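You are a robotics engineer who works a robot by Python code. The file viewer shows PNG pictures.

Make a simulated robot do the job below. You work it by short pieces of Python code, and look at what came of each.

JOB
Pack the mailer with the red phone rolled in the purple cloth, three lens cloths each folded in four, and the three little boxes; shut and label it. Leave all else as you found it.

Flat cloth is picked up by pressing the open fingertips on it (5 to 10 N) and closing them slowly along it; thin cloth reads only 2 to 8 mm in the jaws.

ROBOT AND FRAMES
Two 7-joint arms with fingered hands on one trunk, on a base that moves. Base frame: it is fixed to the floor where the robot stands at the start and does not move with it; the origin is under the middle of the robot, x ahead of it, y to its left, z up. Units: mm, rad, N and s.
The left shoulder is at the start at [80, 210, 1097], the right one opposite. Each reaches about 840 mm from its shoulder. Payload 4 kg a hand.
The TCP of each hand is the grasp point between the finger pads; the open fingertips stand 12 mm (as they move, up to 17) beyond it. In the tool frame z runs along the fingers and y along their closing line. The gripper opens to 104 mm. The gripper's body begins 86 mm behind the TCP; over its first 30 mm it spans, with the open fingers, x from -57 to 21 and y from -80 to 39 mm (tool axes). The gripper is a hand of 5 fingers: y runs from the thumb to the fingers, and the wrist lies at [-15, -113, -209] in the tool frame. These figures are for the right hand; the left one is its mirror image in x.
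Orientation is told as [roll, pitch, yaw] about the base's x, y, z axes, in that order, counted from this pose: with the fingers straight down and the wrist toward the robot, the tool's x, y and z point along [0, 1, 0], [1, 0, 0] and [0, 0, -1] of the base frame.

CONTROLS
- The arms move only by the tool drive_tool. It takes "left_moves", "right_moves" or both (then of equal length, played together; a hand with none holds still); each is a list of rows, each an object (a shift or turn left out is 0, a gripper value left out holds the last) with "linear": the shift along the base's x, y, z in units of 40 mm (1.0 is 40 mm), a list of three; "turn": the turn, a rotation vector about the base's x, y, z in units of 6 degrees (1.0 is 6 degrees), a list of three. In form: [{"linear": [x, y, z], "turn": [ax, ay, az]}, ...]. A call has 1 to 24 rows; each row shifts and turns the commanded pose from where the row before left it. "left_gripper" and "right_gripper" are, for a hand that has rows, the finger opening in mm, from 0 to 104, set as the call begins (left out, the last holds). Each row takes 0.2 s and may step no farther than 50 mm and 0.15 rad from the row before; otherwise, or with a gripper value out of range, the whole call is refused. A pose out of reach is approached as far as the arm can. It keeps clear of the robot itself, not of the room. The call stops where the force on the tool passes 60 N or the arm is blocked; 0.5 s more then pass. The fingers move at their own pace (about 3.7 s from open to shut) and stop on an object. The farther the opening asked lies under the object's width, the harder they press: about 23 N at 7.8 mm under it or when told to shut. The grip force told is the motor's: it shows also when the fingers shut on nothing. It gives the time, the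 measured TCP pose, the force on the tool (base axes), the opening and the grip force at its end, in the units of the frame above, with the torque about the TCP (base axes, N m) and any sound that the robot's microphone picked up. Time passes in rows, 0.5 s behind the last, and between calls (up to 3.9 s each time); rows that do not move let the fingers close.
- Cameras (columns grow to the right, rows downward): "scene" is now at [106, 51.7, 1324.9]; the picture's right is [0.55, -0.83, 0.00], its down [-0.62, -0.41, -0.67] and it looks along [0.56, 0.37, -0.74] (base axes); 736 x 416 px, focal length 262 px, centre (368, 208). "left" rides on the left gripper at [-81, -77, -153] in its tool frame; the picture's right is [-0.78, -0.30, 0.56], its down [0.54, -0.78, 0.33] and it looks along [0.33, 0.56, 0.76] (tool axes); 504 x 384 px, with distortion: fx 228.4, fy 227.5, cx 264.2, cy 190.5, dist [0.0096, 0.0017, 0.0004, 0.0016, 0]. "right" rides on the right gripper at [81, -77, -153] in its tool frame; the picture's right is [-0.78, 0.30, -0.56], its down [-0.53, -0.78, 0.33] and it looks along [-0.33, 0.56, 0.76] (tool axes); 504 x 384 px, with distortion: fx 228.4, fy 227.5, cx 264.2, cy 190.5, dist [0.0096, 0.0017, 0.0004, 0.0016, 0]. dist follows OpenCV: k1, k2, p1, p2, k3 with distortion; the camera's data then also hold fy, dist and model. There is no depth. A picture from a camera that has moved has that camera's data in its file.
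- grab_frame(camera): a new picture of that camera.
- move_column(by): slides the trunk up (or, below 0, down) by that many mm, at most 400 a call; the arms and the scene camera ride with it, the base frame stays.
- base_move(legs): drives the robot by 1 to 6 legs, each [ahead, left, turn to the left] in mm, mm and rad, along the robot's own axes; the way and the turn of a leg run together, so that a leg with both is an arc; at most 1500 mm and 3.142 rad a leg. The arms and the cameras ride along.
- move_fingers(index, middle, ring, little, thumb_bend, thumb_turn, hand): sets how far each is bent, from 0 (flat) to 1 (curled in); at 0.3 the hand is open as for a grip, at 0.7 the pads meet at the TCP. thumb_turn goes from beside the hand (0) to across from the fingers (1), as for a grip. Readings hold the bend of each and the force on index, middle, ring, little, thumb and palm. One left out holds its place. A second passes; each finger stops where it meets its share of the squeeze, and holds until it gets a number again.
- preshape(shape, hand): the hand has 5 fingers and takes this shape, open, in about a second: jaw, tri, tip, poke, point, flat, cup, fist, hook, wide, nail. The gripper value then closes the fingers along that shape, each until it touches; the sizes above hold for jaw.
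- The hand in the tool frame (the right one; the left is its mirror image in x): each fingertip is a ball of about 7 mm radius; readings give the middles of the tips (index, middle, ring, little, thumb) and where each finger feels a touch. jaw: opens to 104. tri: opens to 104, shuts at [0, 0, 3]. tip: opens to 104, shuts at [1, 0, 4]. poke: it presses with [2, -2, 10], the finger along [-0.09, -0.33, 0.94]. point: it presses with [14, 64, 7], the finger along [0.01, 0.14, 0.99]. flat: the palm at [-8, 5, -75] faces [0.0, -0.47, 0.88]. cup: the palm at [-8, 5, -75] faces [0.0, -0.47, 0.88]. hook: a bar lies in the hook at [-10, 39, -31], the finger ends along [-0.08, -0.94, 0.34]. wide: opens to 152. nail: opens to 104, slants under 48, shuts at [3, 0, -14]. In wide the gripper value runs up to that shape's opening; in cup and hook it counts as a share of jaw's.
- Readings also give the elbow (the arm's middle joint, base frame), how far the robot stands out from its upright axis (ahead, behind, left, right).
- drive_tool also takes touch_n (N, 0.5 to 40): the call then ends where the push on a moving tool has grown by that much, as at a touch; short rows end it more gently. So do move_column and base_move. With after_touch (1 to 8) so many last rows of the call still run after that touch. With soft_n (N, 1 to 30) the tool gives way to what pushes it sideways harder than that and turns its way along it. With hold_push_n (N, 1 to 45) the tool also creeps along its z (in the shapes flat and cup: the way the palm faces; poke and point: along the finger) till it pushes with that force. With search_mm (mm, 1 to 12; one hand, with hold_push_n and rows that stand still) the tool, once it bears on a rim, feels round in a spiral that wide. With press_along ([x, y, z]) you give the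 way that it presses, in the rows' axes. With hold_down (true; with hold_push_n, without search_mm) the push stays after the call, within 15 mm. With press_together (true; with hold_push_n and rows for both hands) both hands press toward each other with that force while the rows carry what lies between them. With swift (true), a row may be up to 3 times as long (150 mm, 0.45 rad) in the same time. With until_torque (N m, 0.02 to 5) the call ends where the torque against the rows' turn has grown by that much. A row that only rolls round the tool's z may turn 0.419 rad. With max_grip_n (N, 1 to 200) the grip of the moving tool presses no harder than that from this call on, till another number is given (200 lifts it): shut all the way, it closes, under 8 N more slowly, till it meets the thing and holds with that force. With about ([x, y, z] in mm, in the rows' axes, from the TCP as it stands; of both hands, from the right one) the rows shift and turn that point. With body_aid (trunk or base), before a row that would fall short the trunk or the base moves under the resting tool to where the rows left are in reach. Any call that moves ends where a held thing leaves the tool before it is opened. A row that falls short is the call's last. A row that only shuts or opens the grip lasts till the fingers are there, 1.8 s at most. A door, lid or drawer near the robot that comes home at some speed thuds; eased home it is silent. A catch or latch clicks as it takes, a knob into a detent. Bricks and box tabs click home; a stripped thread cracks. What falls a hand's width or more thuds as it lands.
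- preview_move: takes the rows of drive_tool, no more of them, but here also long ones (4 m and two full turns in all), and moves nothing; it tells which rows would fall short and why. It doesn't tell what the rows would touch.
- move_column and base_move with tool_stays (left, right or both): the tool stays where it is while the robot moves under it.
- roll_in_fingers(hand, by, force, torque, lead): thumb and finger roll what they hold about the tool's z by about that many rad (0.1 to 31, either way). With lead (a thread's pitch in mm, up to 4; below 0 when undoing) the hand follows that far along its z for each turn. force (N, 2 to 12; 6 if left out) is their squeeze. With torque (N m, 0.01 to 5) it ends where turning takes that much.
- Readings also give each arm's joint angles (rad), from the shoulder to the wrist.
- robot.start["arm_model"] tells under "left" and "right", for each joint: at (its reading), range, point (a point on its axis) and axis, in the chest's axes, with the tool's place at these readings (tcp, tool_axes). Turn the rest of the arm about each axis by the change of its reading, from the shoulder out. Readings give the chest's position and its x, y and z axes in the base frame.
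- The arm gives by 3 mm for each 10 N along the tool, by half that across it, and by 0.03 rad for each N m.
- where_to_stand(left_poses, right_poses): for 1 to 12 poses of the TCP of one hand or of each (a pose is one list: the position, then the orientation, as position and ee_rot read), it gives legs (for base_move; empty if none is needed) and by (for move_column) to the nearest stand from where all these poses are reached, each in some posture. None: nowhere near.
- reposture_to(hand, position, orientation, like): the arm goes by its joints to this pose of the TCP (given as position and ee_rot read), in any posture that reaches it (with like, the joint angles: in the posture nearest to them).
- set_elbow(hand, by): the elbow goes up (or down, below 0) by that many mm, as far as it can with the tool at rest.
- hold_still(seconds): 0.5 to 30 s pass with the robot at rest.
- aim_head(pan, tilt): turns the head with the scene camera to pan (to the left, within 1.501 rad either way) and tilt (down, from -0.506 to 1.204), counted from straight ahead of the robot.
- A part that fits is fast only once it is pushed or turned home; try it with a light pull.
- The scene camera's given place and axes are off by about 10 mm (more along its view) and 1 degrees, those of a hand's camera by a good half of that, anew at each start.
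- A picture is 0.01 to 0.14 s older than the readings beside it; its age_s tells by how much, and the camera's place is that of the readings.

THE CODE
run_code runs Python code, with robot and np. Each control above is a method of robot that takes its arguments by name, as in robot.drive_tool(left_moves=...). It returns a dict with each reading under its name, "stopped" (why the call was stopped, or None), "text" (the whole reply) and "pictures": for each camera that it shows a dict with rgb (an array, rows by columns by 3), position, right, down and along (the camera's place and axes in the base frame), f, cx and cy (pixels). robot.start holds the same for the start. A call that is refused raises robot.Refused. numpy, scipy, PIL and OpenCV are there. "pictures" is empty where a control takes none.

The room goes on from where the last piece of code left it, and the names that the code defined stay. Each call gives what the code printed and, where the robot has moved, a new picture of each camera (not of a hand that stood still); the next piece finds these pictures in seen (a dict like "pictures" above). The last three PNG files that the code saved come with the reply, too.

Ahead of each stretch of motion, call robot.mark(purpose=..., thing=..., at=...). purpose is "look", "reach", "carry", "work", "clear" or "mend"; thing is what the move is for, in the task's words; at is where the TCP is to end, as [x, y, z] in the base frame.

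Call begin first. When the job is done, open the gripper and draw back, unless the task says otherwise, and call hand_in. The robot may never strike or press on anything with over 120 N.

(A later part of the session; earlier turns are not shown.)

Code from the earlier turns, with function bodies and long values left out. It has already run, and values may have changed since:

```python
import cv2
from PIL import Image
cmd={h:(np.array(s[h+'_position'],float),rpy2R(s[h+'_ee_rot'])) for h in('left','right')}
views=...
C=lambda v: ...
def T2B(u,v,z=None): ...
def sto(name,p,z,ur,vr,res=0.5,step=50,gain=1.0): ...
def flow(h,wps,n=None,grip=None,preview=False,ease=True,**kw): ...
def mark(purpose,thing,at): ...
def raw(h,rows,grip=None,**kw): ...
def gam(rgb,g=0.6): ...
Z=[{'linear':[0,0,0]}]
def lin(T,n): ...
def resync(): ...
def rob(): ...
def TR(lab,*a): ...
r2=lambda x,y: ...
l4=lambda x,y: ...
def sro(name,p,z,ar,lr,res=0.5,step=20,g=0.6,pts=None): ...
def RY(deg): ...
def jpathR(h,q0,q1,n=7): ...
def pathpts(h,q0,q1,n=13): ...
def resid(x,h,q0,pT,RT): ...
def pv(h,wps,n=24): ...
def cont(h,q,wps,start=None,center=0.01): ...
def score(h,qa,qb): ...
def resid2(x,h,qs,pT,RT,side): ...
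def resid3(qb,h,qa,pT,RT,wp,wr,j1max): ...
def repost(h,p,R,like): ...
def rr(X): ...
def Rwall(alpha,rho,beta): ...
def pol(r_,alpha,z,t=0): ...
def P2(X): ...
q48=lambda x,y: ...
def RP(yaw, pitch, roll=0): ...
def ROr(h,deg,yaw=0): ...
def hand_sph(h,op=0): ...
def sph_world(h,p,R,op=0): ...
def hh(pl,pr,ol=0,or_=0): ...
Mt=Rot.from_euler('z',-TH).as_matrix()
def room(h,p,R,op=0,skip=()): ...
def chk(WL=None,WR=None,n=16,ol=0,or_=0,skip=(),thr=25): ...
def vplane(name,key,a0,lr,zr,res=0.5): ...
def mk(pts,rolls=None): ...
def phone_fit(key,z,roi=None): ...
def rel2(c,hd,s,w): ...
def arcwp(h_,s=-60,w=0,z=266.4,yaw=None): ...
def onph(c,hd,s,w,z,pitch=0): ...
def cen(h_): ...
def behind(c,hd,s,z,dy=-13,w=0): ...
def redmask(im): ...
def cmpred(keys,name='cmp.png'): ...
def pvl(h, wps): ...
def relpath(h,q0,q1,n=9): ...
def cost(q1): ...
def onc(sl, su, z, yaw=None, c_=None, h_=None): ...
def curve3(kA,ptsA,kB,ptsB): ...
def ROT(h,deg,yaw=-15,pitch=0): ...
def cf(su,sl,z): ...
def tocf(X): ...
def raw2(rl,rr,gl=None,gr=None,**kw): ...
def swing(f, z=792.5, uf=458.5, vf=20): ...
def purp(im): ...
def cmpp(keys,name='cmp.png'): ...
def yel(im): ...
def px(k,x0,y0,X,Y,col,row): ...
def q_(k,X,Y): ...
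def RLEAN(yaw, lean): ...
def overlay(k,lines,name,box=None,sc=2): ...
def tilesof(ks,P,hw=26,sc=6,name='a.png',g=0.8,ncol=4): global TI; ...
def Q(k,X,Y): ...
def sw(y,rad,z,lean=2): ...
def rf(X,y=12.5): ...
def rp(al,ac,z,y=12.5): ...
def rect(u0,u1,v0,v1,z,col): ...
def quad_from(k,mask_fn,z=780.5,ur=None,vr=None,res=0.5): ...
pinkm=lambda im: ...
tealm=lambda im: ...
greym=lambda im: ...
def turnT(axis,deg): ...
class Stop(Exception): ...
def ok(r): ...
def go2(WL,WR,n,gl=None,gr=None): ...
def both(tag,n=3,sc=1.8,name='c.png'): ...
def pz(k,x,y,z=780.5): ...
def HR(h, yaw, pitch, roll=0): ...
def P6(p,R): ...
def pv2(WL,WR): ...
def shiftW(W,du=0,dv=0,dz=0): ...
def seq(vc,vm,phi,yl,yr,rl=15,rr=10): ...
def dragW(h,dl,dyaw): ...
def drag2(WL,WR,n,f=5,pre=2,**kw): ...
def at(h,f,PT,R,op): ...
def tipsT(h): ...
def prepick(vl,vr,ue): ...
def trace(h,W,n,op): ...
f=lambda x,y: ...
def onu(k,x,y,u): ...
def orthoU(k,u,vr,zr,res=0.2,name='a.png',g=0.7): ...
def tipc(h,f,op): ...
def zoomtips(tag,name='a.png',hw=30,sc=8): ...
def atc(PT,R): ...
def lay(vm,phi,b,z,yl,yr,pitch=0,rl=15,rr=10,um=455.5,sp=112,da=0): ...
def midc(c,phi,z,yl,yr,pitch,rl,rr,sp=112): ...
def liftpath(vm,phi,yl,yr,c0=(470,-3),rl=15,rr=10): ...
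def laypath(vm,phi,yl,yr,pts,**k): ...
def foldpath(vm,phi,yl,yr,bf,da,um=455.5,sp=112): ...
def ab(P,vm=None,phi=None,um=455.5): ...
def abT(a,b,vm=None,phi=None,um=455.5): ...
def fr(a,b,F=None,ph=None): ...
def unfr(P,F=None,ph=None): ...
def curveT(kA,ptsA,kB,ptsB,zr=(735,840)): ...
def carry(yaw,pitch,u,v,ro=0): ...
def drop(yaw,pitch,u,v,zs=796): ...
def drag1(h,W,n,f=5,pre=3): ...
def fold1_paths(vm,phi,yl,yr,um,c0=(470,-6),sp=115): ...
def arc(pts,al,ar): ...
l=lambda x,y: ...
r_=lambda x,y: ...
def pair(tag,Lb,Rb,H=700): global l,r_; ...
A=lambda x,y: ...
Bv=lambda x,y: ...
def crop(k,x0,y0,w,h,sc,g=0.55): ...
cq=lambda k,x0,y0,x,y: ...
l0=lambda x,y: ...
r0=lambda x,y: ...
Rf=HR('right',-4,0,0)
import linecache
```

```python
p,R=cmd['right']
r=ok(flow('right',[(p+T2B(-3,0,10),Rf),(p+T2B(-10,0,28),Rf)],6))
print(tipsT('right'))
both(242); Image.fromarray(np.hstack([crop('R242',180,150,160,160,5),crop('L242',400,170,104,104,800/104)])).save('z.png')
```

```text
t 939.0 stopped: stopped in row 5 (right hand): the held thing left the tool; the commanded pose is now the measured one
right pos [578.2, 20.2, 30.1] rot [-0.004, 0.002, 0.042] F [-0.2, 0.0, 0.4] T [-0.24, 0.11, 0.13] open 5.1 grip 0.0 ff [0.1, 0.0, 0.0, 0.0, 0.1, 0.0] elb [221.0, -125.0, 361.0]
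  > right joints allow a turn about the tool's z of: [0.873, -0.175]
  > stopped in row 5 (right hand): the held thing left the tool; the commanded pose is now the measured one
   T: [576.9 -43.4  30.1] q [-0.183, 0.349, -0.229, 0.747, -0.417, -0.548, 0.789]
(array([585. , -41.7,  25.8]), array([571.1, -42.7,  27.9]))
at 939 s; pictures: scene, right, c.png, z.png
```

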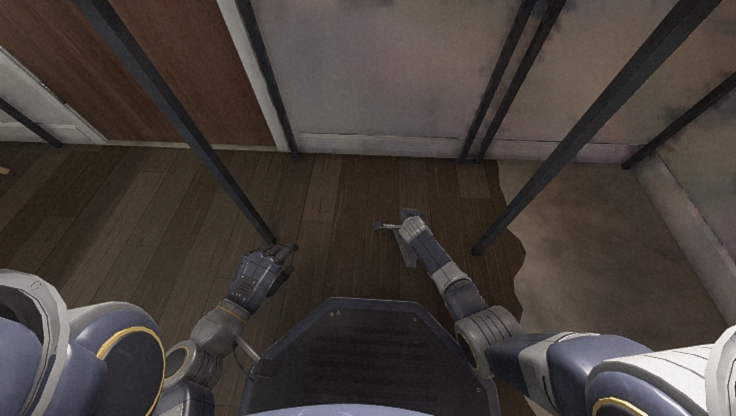

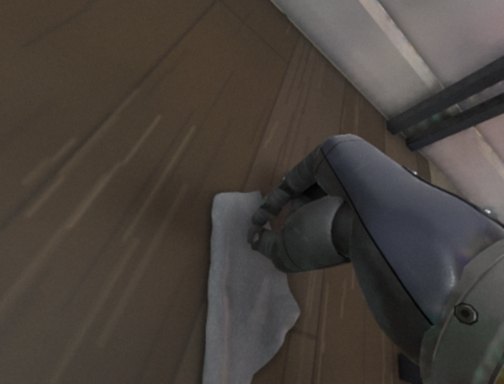

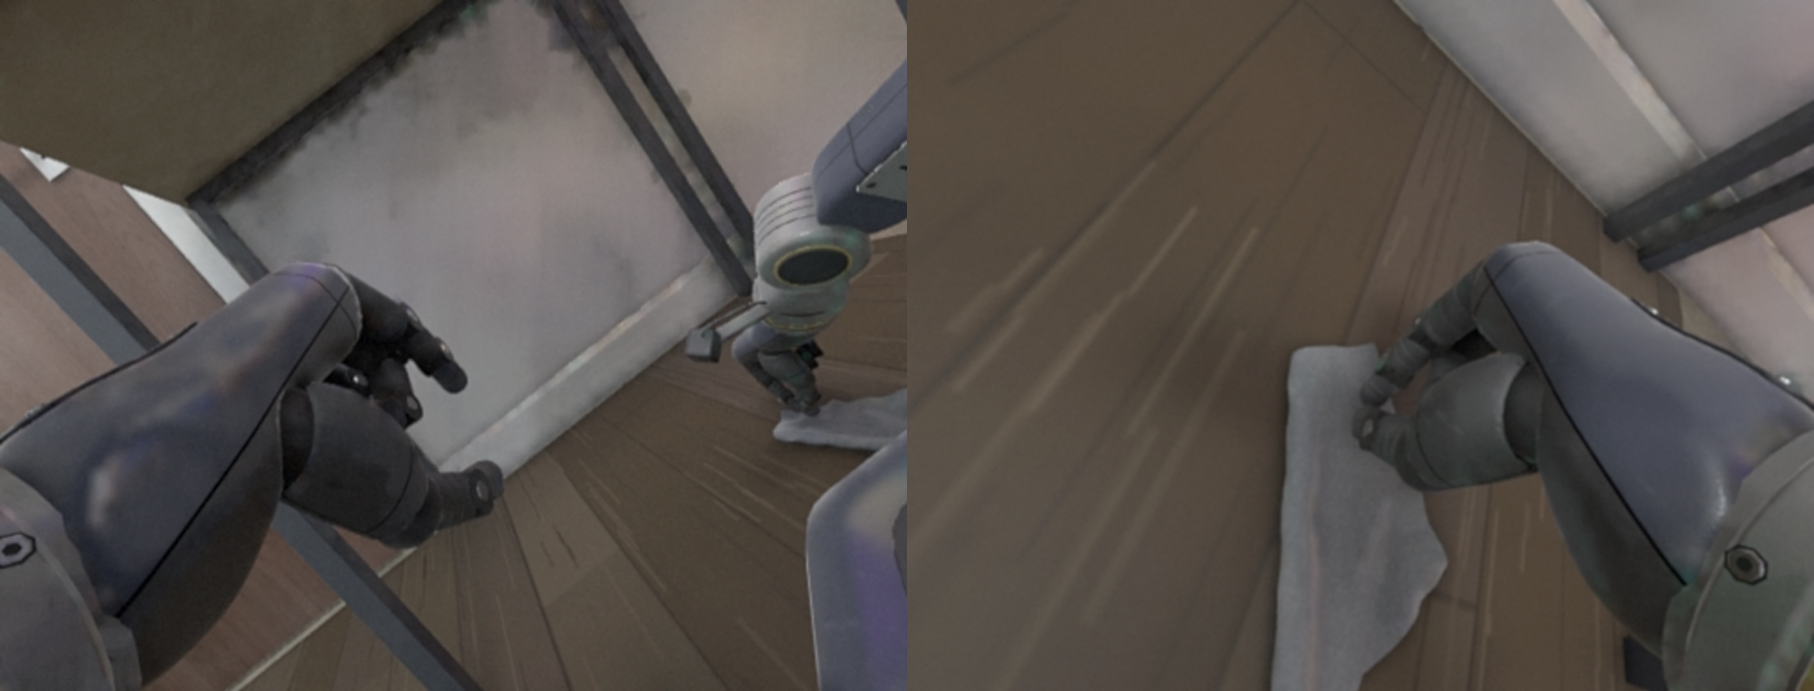

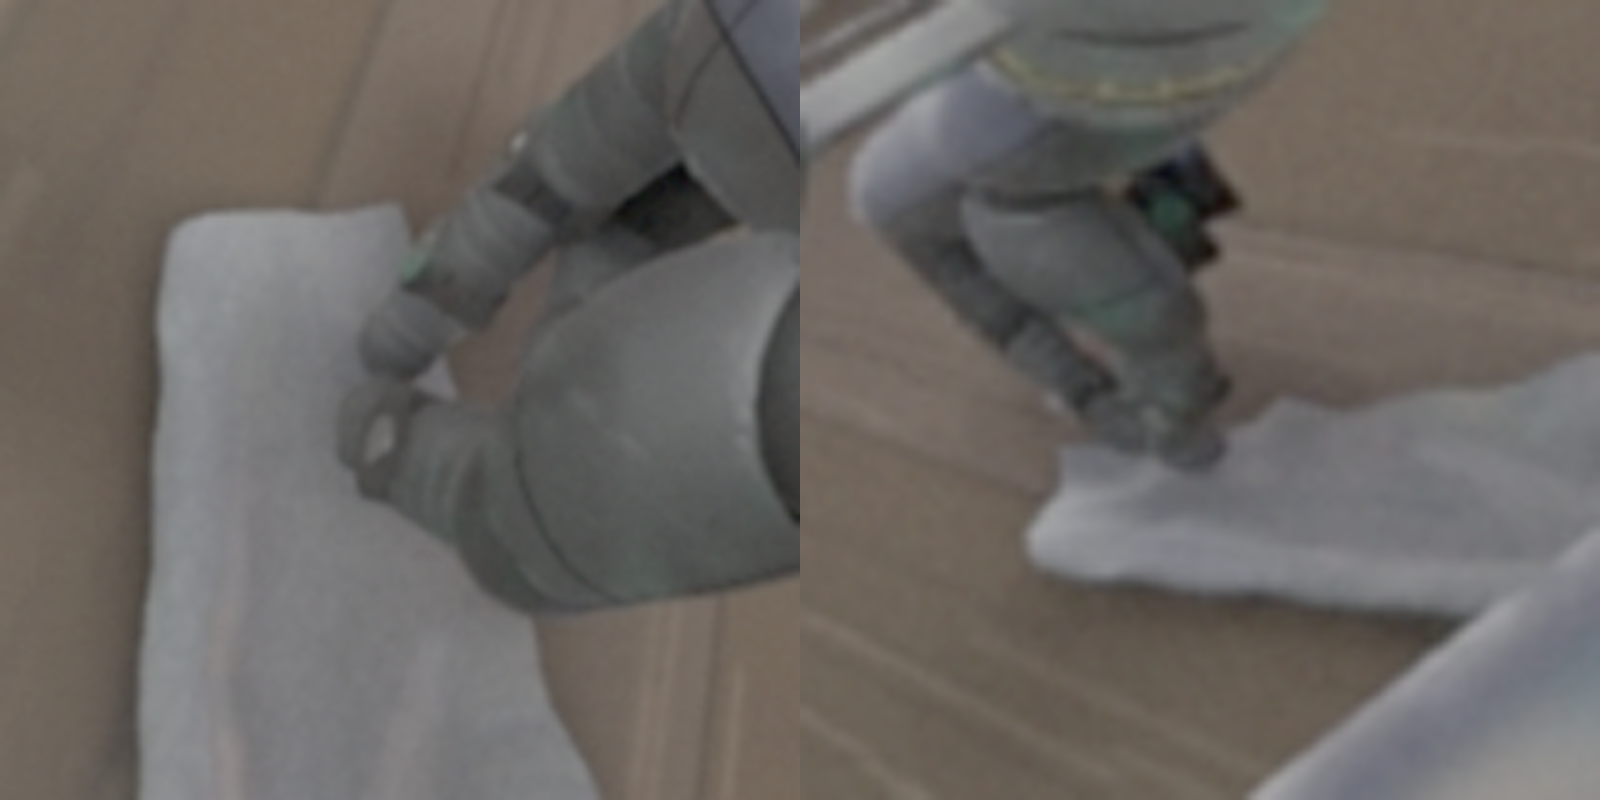

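```python
import re
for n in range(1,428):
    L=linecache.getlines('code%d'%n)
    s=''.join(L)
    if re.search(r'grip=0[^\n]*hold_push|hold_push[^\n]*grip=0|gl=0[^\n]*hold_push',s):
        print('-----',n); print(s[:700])
sto('o.png',C('R242'),2,(420,660),(-160,40),res=0.25,step=20,gain=2.0)
```

```text
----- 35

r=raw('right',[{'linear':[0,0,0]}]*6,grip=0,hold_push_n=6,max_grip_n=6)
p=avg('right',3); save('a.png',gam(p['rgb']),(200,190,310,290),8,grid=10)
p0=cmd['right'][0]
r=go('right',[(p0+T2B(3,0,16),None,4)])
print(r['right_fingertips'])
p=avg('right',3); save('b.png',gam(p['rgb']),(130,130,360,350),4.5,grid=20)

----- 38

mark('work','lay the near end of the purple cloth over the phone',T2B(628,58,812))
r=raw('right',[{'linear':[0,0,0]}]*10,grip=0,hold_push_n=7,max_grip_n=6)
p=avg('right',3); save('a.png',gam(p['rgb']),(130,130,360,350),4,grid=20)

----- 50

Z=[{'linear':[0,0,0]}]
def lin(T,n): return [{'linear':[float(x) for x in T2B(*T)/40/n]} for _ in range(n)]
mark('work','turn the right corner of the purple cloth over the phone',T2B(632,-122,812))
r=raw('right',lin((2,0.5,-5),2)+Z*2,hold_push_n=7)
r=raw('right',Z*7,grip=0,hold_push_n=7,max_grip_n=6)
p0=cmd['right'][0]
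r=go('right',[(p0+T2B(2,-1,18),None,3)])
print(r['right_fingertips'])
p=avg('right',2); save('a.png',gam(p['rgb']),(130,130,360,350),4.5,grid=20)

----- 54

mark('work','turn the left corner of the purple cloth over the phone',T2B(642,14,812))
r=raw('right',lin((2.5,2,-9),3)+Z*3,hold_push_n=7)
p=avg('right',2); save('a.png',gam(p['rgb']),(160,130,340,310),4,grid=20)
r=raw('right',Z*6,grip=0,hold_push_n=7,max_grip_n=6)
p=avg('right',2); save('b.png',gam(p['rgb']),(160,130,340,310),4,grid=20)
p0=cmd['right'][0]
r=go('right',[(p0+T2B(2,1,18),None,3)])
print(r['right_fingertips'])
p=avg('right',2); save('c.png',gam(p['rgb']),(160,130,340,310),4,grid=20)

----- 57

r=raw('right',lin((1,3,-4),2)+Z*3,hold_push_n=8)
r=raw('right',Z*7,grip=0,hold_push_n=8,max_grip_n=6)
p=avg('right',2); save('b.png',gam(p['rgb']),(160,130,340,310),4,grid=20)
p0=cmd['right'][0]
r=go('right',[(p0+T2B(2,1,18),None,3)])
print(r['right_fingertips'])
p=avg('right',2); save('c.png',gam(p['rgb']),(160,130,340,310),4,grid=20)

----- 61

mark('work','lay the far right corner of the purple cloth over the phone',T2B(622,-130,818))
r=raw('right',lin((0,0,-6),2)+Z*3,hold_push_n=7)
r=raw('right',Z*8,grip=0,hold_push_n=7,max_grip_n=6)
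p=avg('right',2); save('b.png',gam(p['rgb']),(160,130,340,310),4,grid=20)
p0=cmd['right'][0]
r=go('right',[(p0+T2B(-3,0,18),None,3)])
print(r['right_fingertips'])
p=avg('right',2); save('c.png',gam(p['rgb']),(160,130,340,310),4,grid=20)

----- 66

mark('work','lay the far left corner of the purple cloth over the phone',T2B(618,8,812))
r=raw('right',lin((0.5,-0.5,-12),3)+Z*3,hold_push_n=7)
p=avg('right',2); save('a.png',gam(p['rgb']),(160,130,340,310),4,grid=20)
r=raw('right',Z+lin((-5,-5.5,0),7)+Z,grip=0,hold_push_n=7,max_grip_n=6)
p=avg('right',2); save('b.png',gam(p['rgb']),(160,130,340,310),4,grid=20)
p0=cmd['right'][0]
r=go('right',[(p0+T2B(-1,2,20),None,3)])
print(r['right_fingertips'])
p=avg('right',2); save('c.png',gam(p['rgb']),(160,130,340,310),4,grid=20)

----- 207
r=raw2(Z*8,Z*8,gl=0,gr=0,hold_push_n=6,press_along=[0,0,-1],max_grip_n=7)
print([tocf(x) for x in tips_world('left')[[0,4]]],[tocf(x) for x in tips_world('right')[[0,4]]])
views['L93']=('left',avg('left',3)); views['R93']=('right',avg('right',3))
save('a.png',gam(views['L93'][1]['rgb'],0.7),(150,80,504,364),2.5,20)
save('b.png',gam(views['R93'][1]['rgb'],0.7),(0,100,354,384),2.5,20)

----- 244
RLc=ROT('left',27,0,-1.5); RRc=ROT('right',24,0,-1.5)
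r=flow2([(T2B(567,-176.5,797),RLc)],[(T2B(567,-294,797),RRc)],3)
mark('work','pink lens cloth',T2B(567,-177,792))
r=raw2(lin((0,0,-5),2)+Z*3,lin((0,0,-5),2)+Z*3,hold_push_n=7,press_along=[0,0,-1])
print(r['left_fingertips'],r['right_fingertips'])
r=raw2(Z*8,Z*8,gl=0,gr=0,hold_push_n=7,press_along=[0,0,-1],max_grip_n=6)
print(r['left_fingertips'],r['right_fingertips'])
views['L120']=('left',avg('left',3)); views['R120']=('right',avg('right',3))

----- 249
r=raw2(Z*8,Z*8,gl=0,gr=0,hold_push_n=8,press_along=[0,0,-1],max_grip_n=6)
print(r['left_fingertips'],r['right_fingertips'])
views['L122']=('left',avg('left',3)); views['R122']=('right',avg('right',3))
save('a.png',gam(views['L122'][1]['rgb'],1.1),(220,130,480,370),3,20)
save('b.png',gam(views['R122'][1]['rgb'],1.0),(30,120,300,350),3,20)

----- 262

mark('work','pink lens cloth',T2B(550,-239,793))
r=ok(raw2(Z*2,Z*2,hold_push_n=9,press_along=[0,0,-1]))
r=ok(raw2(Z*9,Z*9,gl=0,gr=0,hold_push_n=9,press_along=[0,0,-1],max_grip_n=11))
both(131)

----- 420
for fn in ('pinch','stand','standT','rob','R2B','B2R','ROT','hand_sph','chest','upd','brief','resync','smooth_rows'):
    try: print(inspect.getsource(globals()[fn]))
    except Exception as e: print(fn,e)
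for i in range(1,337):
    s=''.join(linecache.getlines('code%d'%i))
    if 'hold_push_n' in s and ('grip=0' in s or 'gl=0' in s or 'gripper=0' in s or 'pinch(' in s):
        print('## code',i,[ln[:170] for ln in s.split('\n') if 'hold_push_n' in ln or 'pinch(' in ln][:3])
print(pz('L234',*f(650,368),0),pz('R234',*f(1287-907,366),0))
at 939 s; pictures: o.png
```

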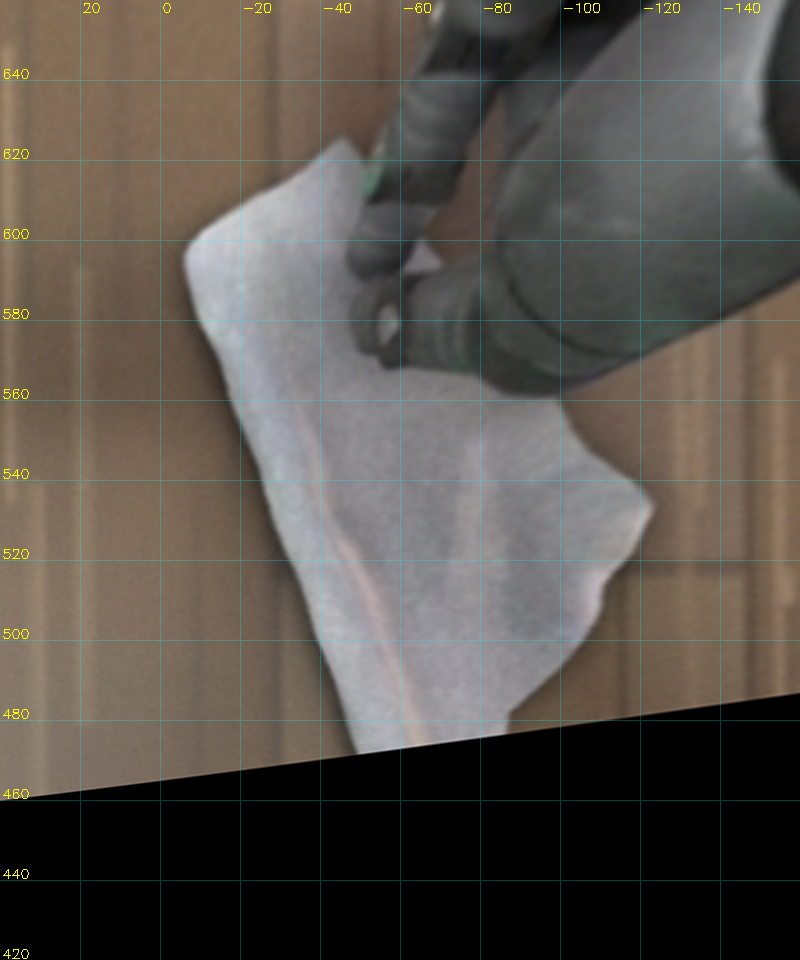

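```python
A=np.array([625,-46.]); e1=np.array([533,-122.])-A; e1/=np.linalg.norm(e1); n1=np.array([e1[1],-e1[0]]); 
if n1[1]<0: n1=-n1
pi_=A+9*e1+11*n1; op=46; pt_=pi_+(op+15)*e1
yaw=np.degrees(np.arctan2(-e1[1],-e1[0])); print(pi_,pt_,yaw)
Rf2=HR('right',yaw,0,0)
W=[(T2B(582,-52,32),HR('right',yaw*0.55,0,0)),at('right','index',(*pi_,20),Rf2,op),at('right','index',(*pi_,11),Rf2,op)]
g=flow('right',W,10,preview=True)
if g:
    mark('mend','grey lens cloth',W[-1][0])
    r=ok(flow('right',W,10,grip=op)); print(tipsT('right'))
    both(243); sto('o.png',C('R243'),2,(480,660),(-140,20),res=0.2,step=20,gain=2.0)
```

```text
[611.1 -43.3] [564.  -82.1] 39.559667968994496
10 rows, max step 10 mm 0.090 rad: every row is in reach
t 941.5 stopped: None
right pos [591.7, 2.0, 15.6] rot [0.002, -0.002, 0.799] F [0.0, -0.4, 1.1] T [-0.15, 0.11, 0.22] open 43.0 grip 0.1 ff [0.1, 0.1, 0.1, 0.0, 0.1, 0.0] elb [275.0, -157.0, 382.0]
  > right joints allow a turn about the tool's z of: [0.175, -0.349]
   T: [588.3 -62.9  15.6] q [0.127, 0.531, -0.485, 0.461, 1.023, -0.503, -1.129]
(array([611.5, -43.4,  11.4]), array([563.7, -82.2,  12.6]))
at 942 s; pictures: scene, right, c.png, o.png
```

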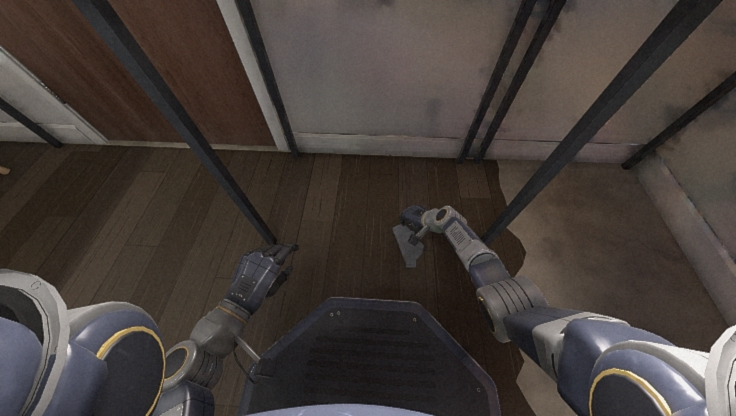

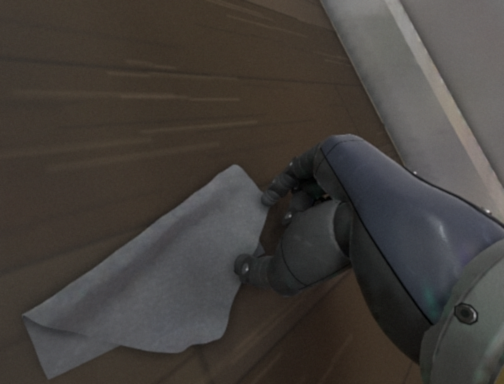

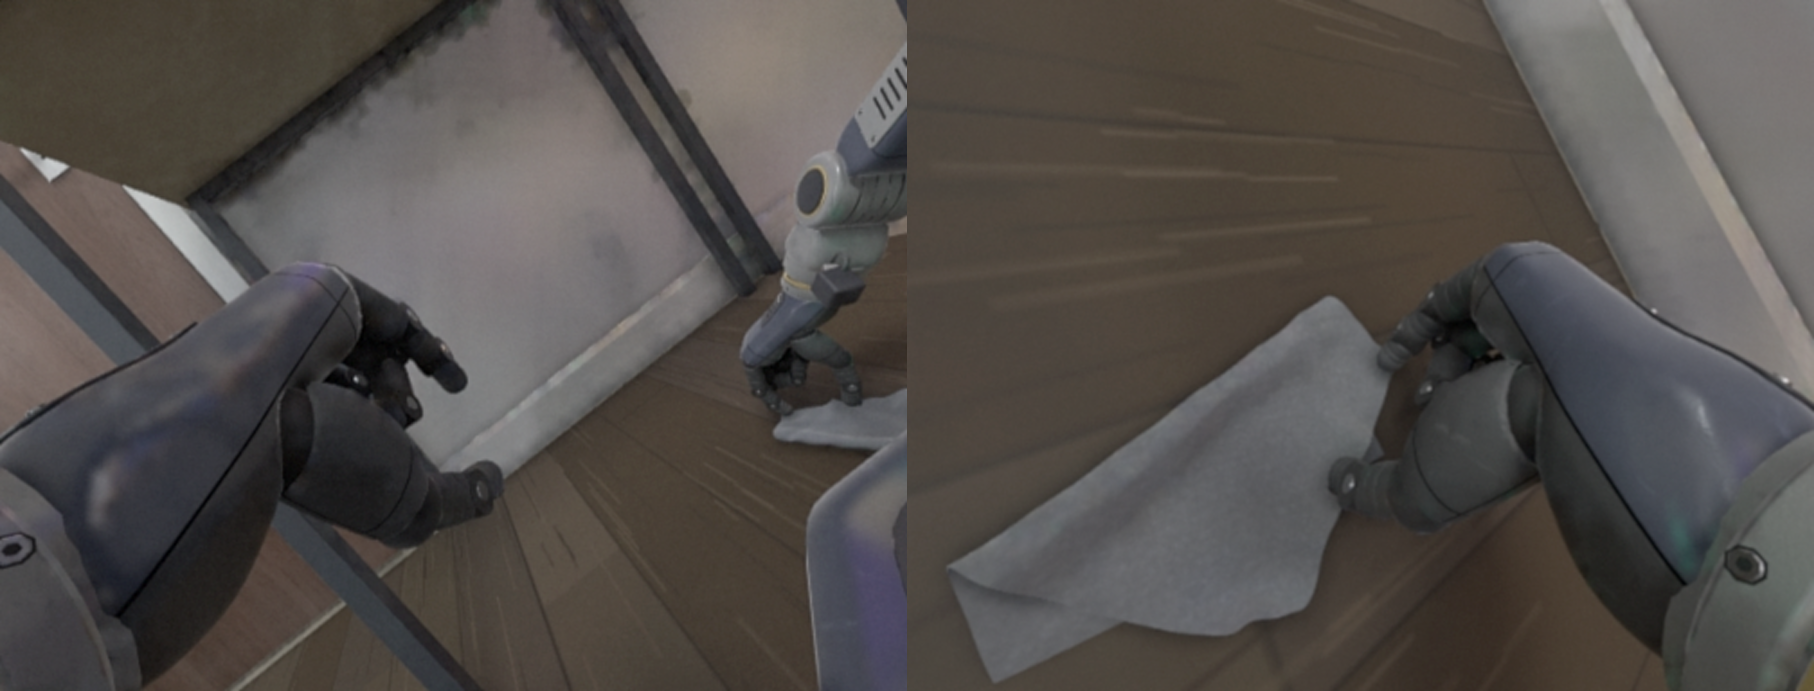

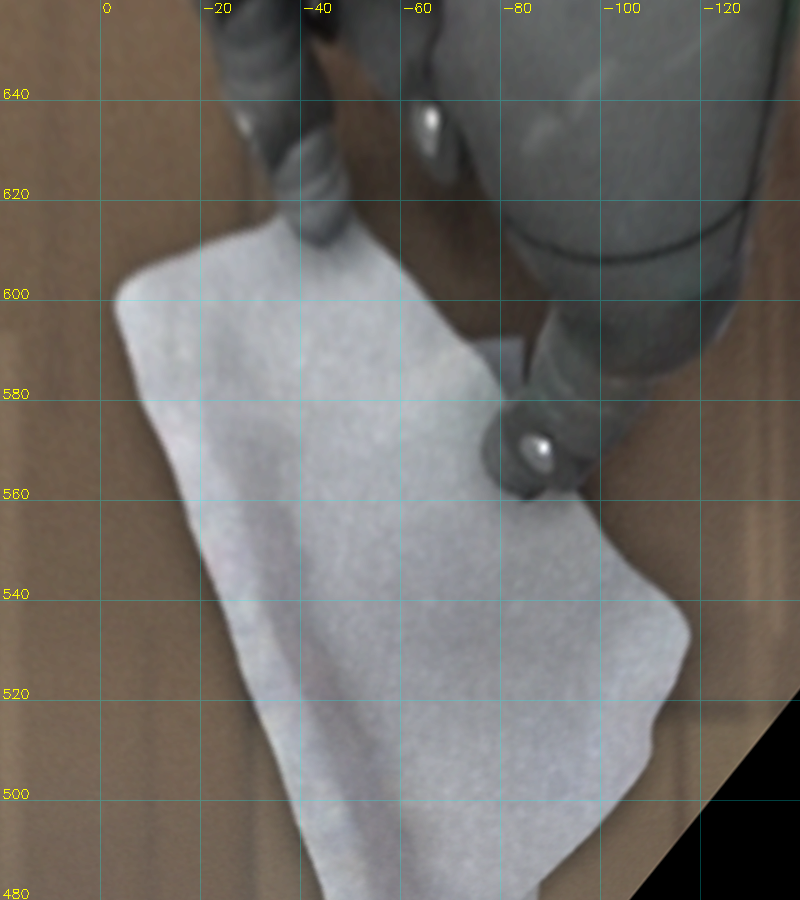

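```python
r=ok(raw('right',lin((2.5*n1[0],2.5*n1[1],-4),2)+Z*3,hold_push_n=7,press_along=[0,0,-1])); resync()
print(tipsT('right'))
r=ok(raw('right',Z+lin((14*e1[0],14*e1[1],0),12)+Z*3,grip=0,hold_push_n=7,press_along=[0,0,-1],max_grip_n=7)); resync()
print(tipsT('right'))
both(244); Image.fromarray(np.hstack([crop('R244',160,140,160,160,5),crop('L244',400,170,104,104,800/104)])).save('z.png')
```

```text
t 942.9 stopped: None
right pos [591.2, 3.1, 12.2] rot [-0.002, -0.002, 0.799] F [0.2, -1.7, 5.3] T [-0.28, 0.28, 0.22] open 47.5 grip 0.1 ff [0.0, 0.1, 0.1, 0.1, 0.0, 0.0] elb [277.0, -155.0, 383.0]
  > right joints allow a turn about the tool's z of: [0.175, -0.349]
   tips [[0.1, 30.3, 3.2], [-8.7, -4.3, -47.0], [-25.0, -7.4, -55.0], [-36.2, -8.6, -61.7], [-0.2, -29.6, 1.7]] touch None 
   T: [588.  -61.8  12.2]
(array([611.3, -42.5,   9.1]), array([565.3, -80.8,  10.4]))
t 948.3 stopped: None
right pos [582.7, -5.6, 12.5] rot [-0.002, -0.003, 0.799] F [1.7, 2.8, 7.8] T [-0.36, 0.16, 0.08] open 0.0 grip 7.6 ff [0.0, 0.0, 0.0, 0.0, 0.0, 0.0] elb [264.0, -161.0, 377.0]
  > right joints allow a turn about the tool's z of: [0.175, -0.349]
   tips [[2.7, -3.0, 1.9], [-8.8, -1.8, -59.4], [-24.2, -4.5, -65.2], [-37.4, -5.9, -69.6], [-0.5, -16.0, 2.5]] touch None 
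   T: [578.6 -69.5  12.5]
(array([574.5, -69.3,  10.6]), array([566.5, -80.1,  10. ]))
at 948 s; pictures: scene, right, c.png, z.png
```

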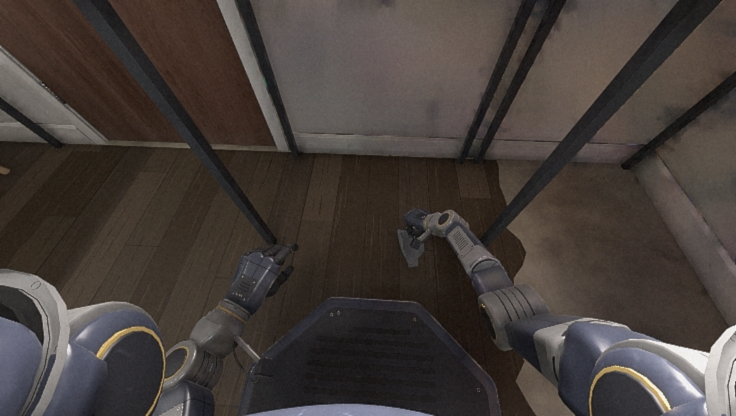

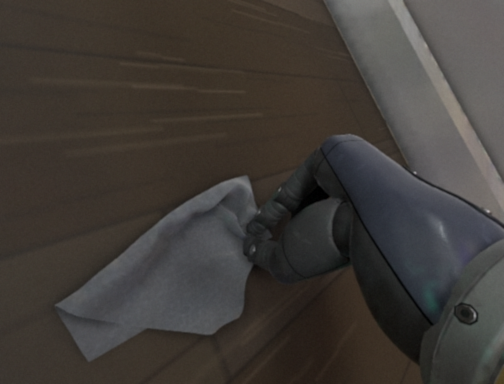

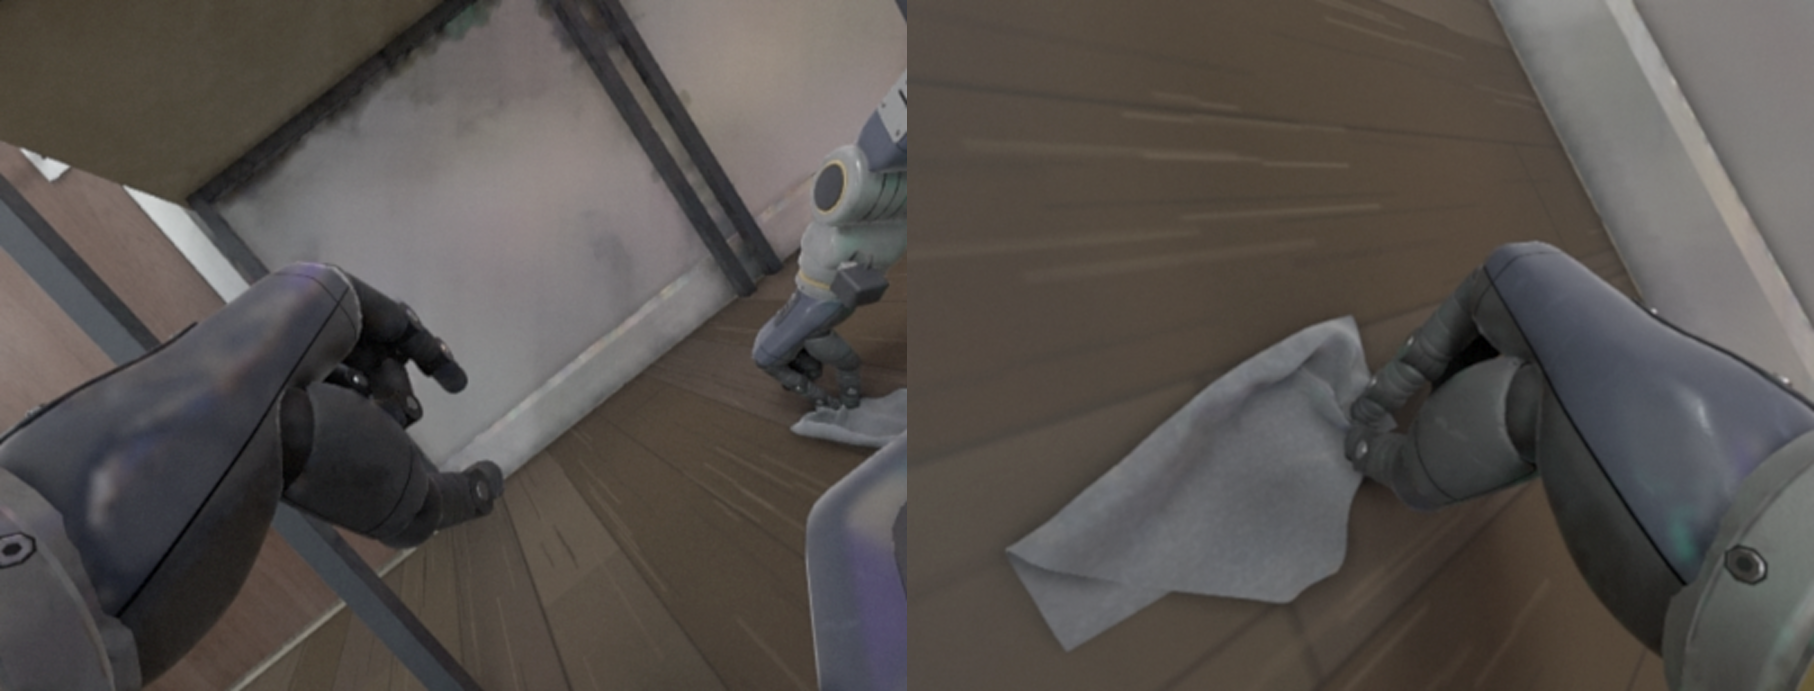

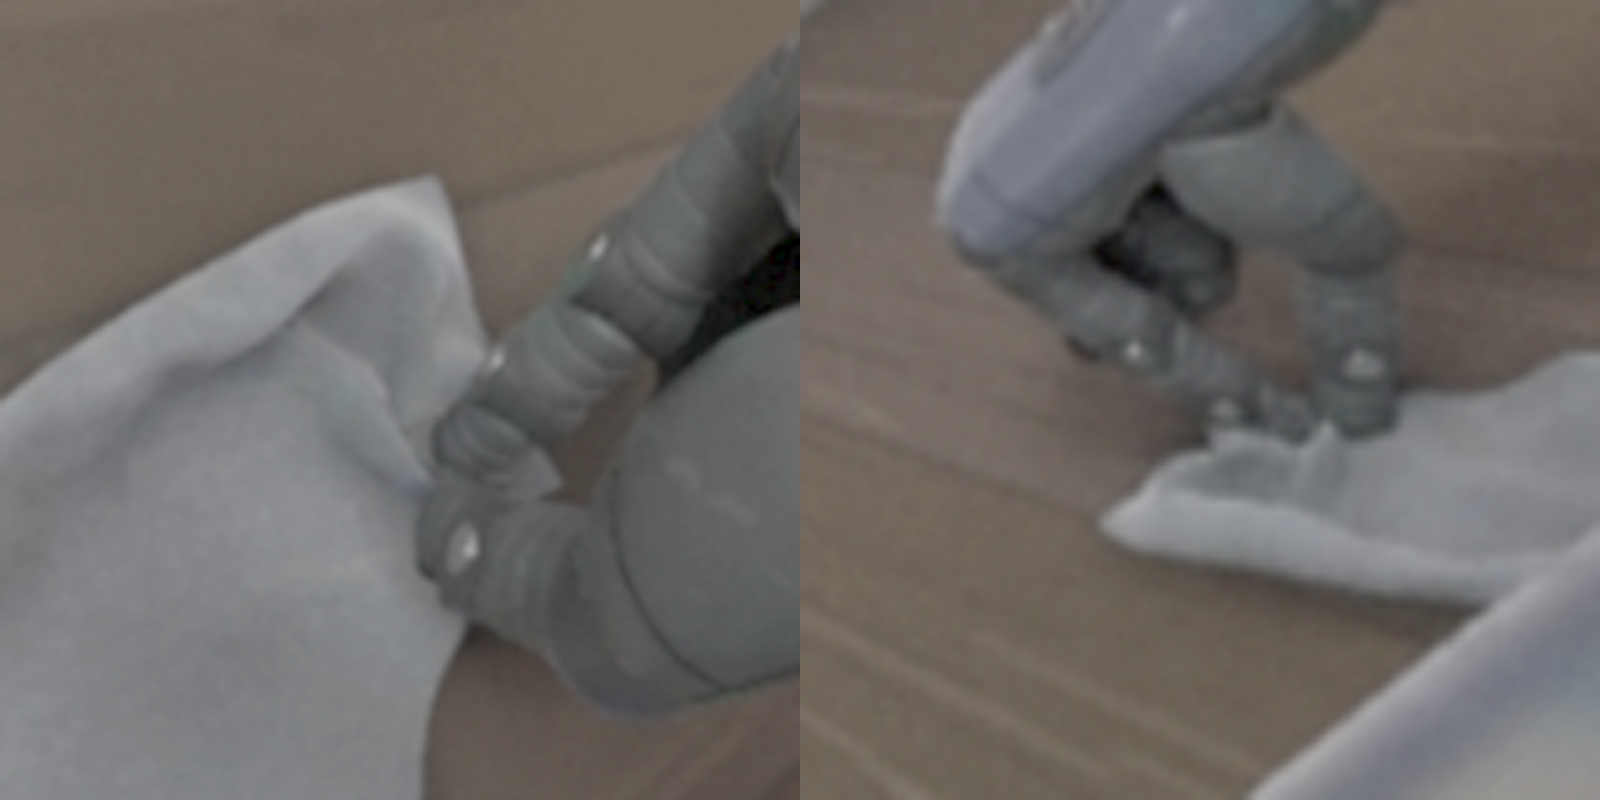

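```python
p,R=cmd['right']
r=ok(raw('right',Z*3+lin((0,0,3),2)+lin((-4,0,18),4),grip=0,max_grip_n=13))
print(tipsT('right'))
both(245); Image.fromarray(np.hstack([crop('R245',160,140,160,160,5),crop('L245',400,160,104,104,800/104)])).save('z.png')
```

```text
t 950.5 stopped: None
right pos [576.3, -7.2, 30.2] rot [0.0, -0.002, 0.799] F [-1.5, -2.2, 0.0] T [0.22, -0.08, 0.03] open 0.0 grip 12.9 ff [0.0, 0.0, 0.1, 0.0, 0.0, 0.0] elb [245.0, -168.0, 369.0]
  > right joints allow a turn about the tool's z of: [0.349, -0.524]
   tips [[2.7, -3.0, 1.9], [-8.8, -1.8, -59.4], [-24.2, -4.5, -65.2], [-37.4, -5.9, -69.6], [-2.3, -14.9, 2.5]] touch None 
   T: [572.  -70.4  30.2]
(array([568. , -70.2,  28.3]), array([562. , -81.6,  27.7]))
at 951 s; pictures: scene, right, c.png, z.png
```

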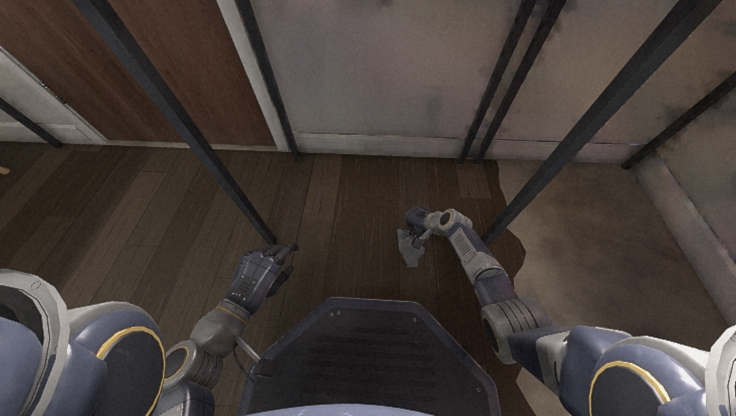

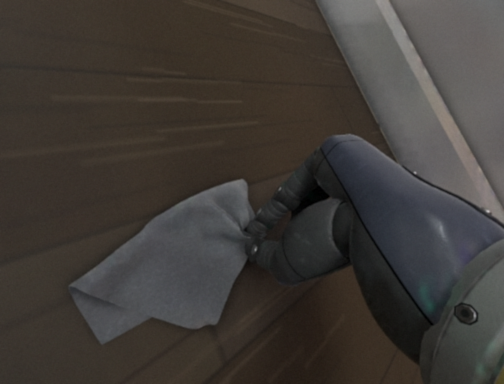

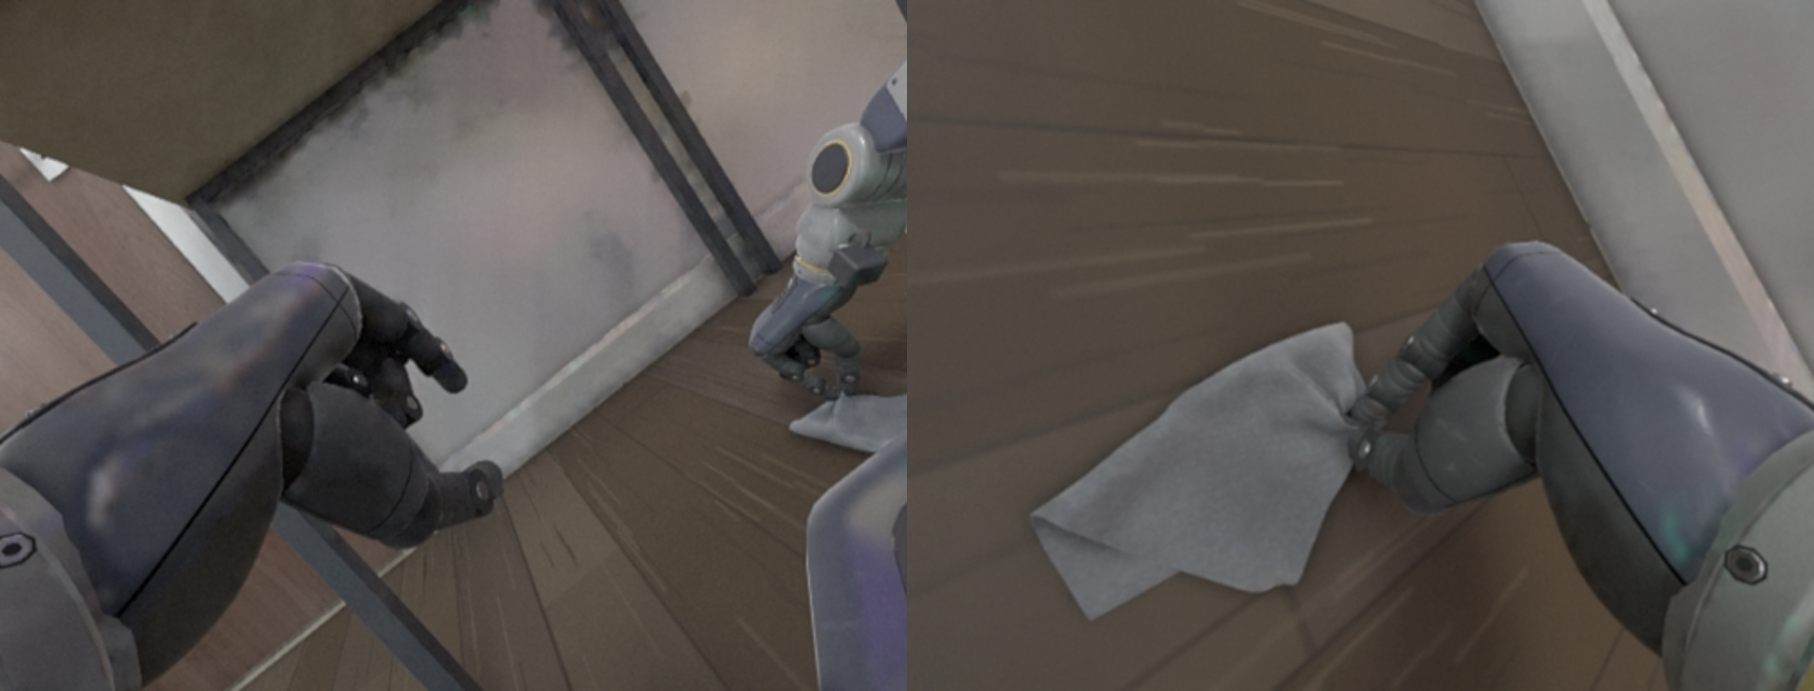

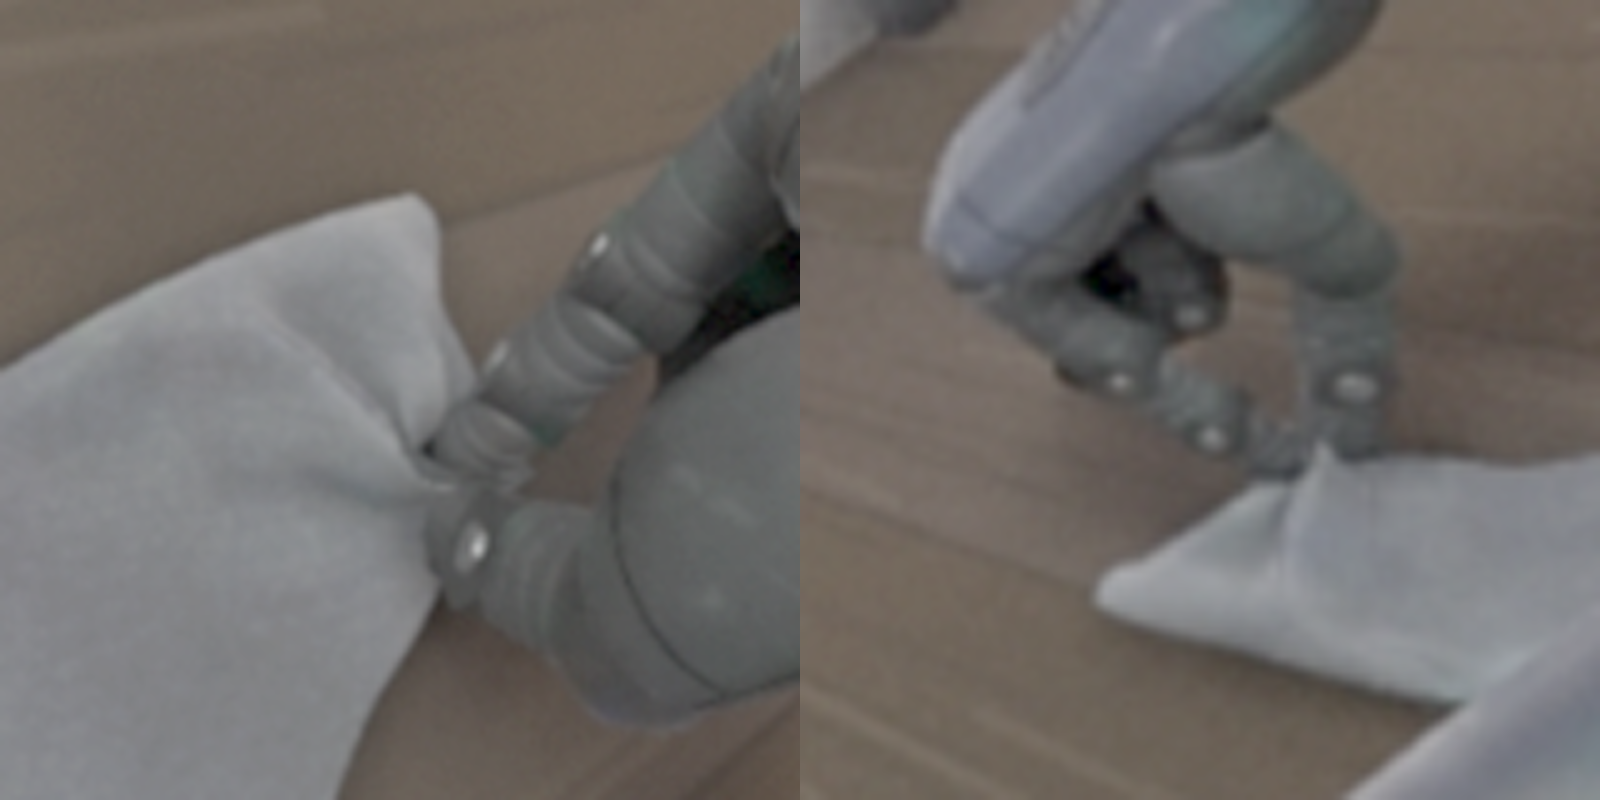

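```python
W=[(T2B(555,-66,95),HR('right',38,0,0)),(T2B(500,-62,195),HR('right',32,0,0)),(T2B(400,-60,270),HR('right',25,0,0))]
print(pv('right',W)); g=flow('right',W,16,preview=True)
A_,r__=sph_world('right',*W[-1],0); A_=A_@Mt.T
print('max u',(A_[:,0]+r__).max())
A_,r__=sph_world('left',*cmd['left'],36); A_=A_@Mt.T
print('left max u',(A_[:,0]+r__).max())
if g:
    mark('mend','grey lens cloth',W[-1][0])
    r=ok(flow('right',W,16))
    both(246); Image.fromarray(cv2.resize(gam(views['S246'][1]['rgb'],0.7),None,fx=2,fy=2,interpolation=cv2.INTER_CUBIC)).save('s.png')
```

```text
every row is in reach
16 rows, max step 22 mm 0.020 rad: every row is in reach
max u 474.67535903260915
left max u 378.8600448984476
t 954.7 stopped: None
right pos [404.6, -15.6, 270.9] rot [0.005, 0.0, 0.546] F [0.7, -0.3, 1.0] T [-0.1, 0.33, 0.11] open 0.0 grip 13.1 ff [0.0, 0.0, 0.1, 0.0, 0.0, 0.0] elb [41.0, -131.0, 366.0]
  > right joints allow a turn about the tool's z of: [1.222, -4.014]
   T: [400.4 -59.9 270.9] q [0.347, -0.274, -0.454, 2.145, 0.115, -1.295, -0.375]
at 955 s; pictures: scene, right, c.png, s.png
```

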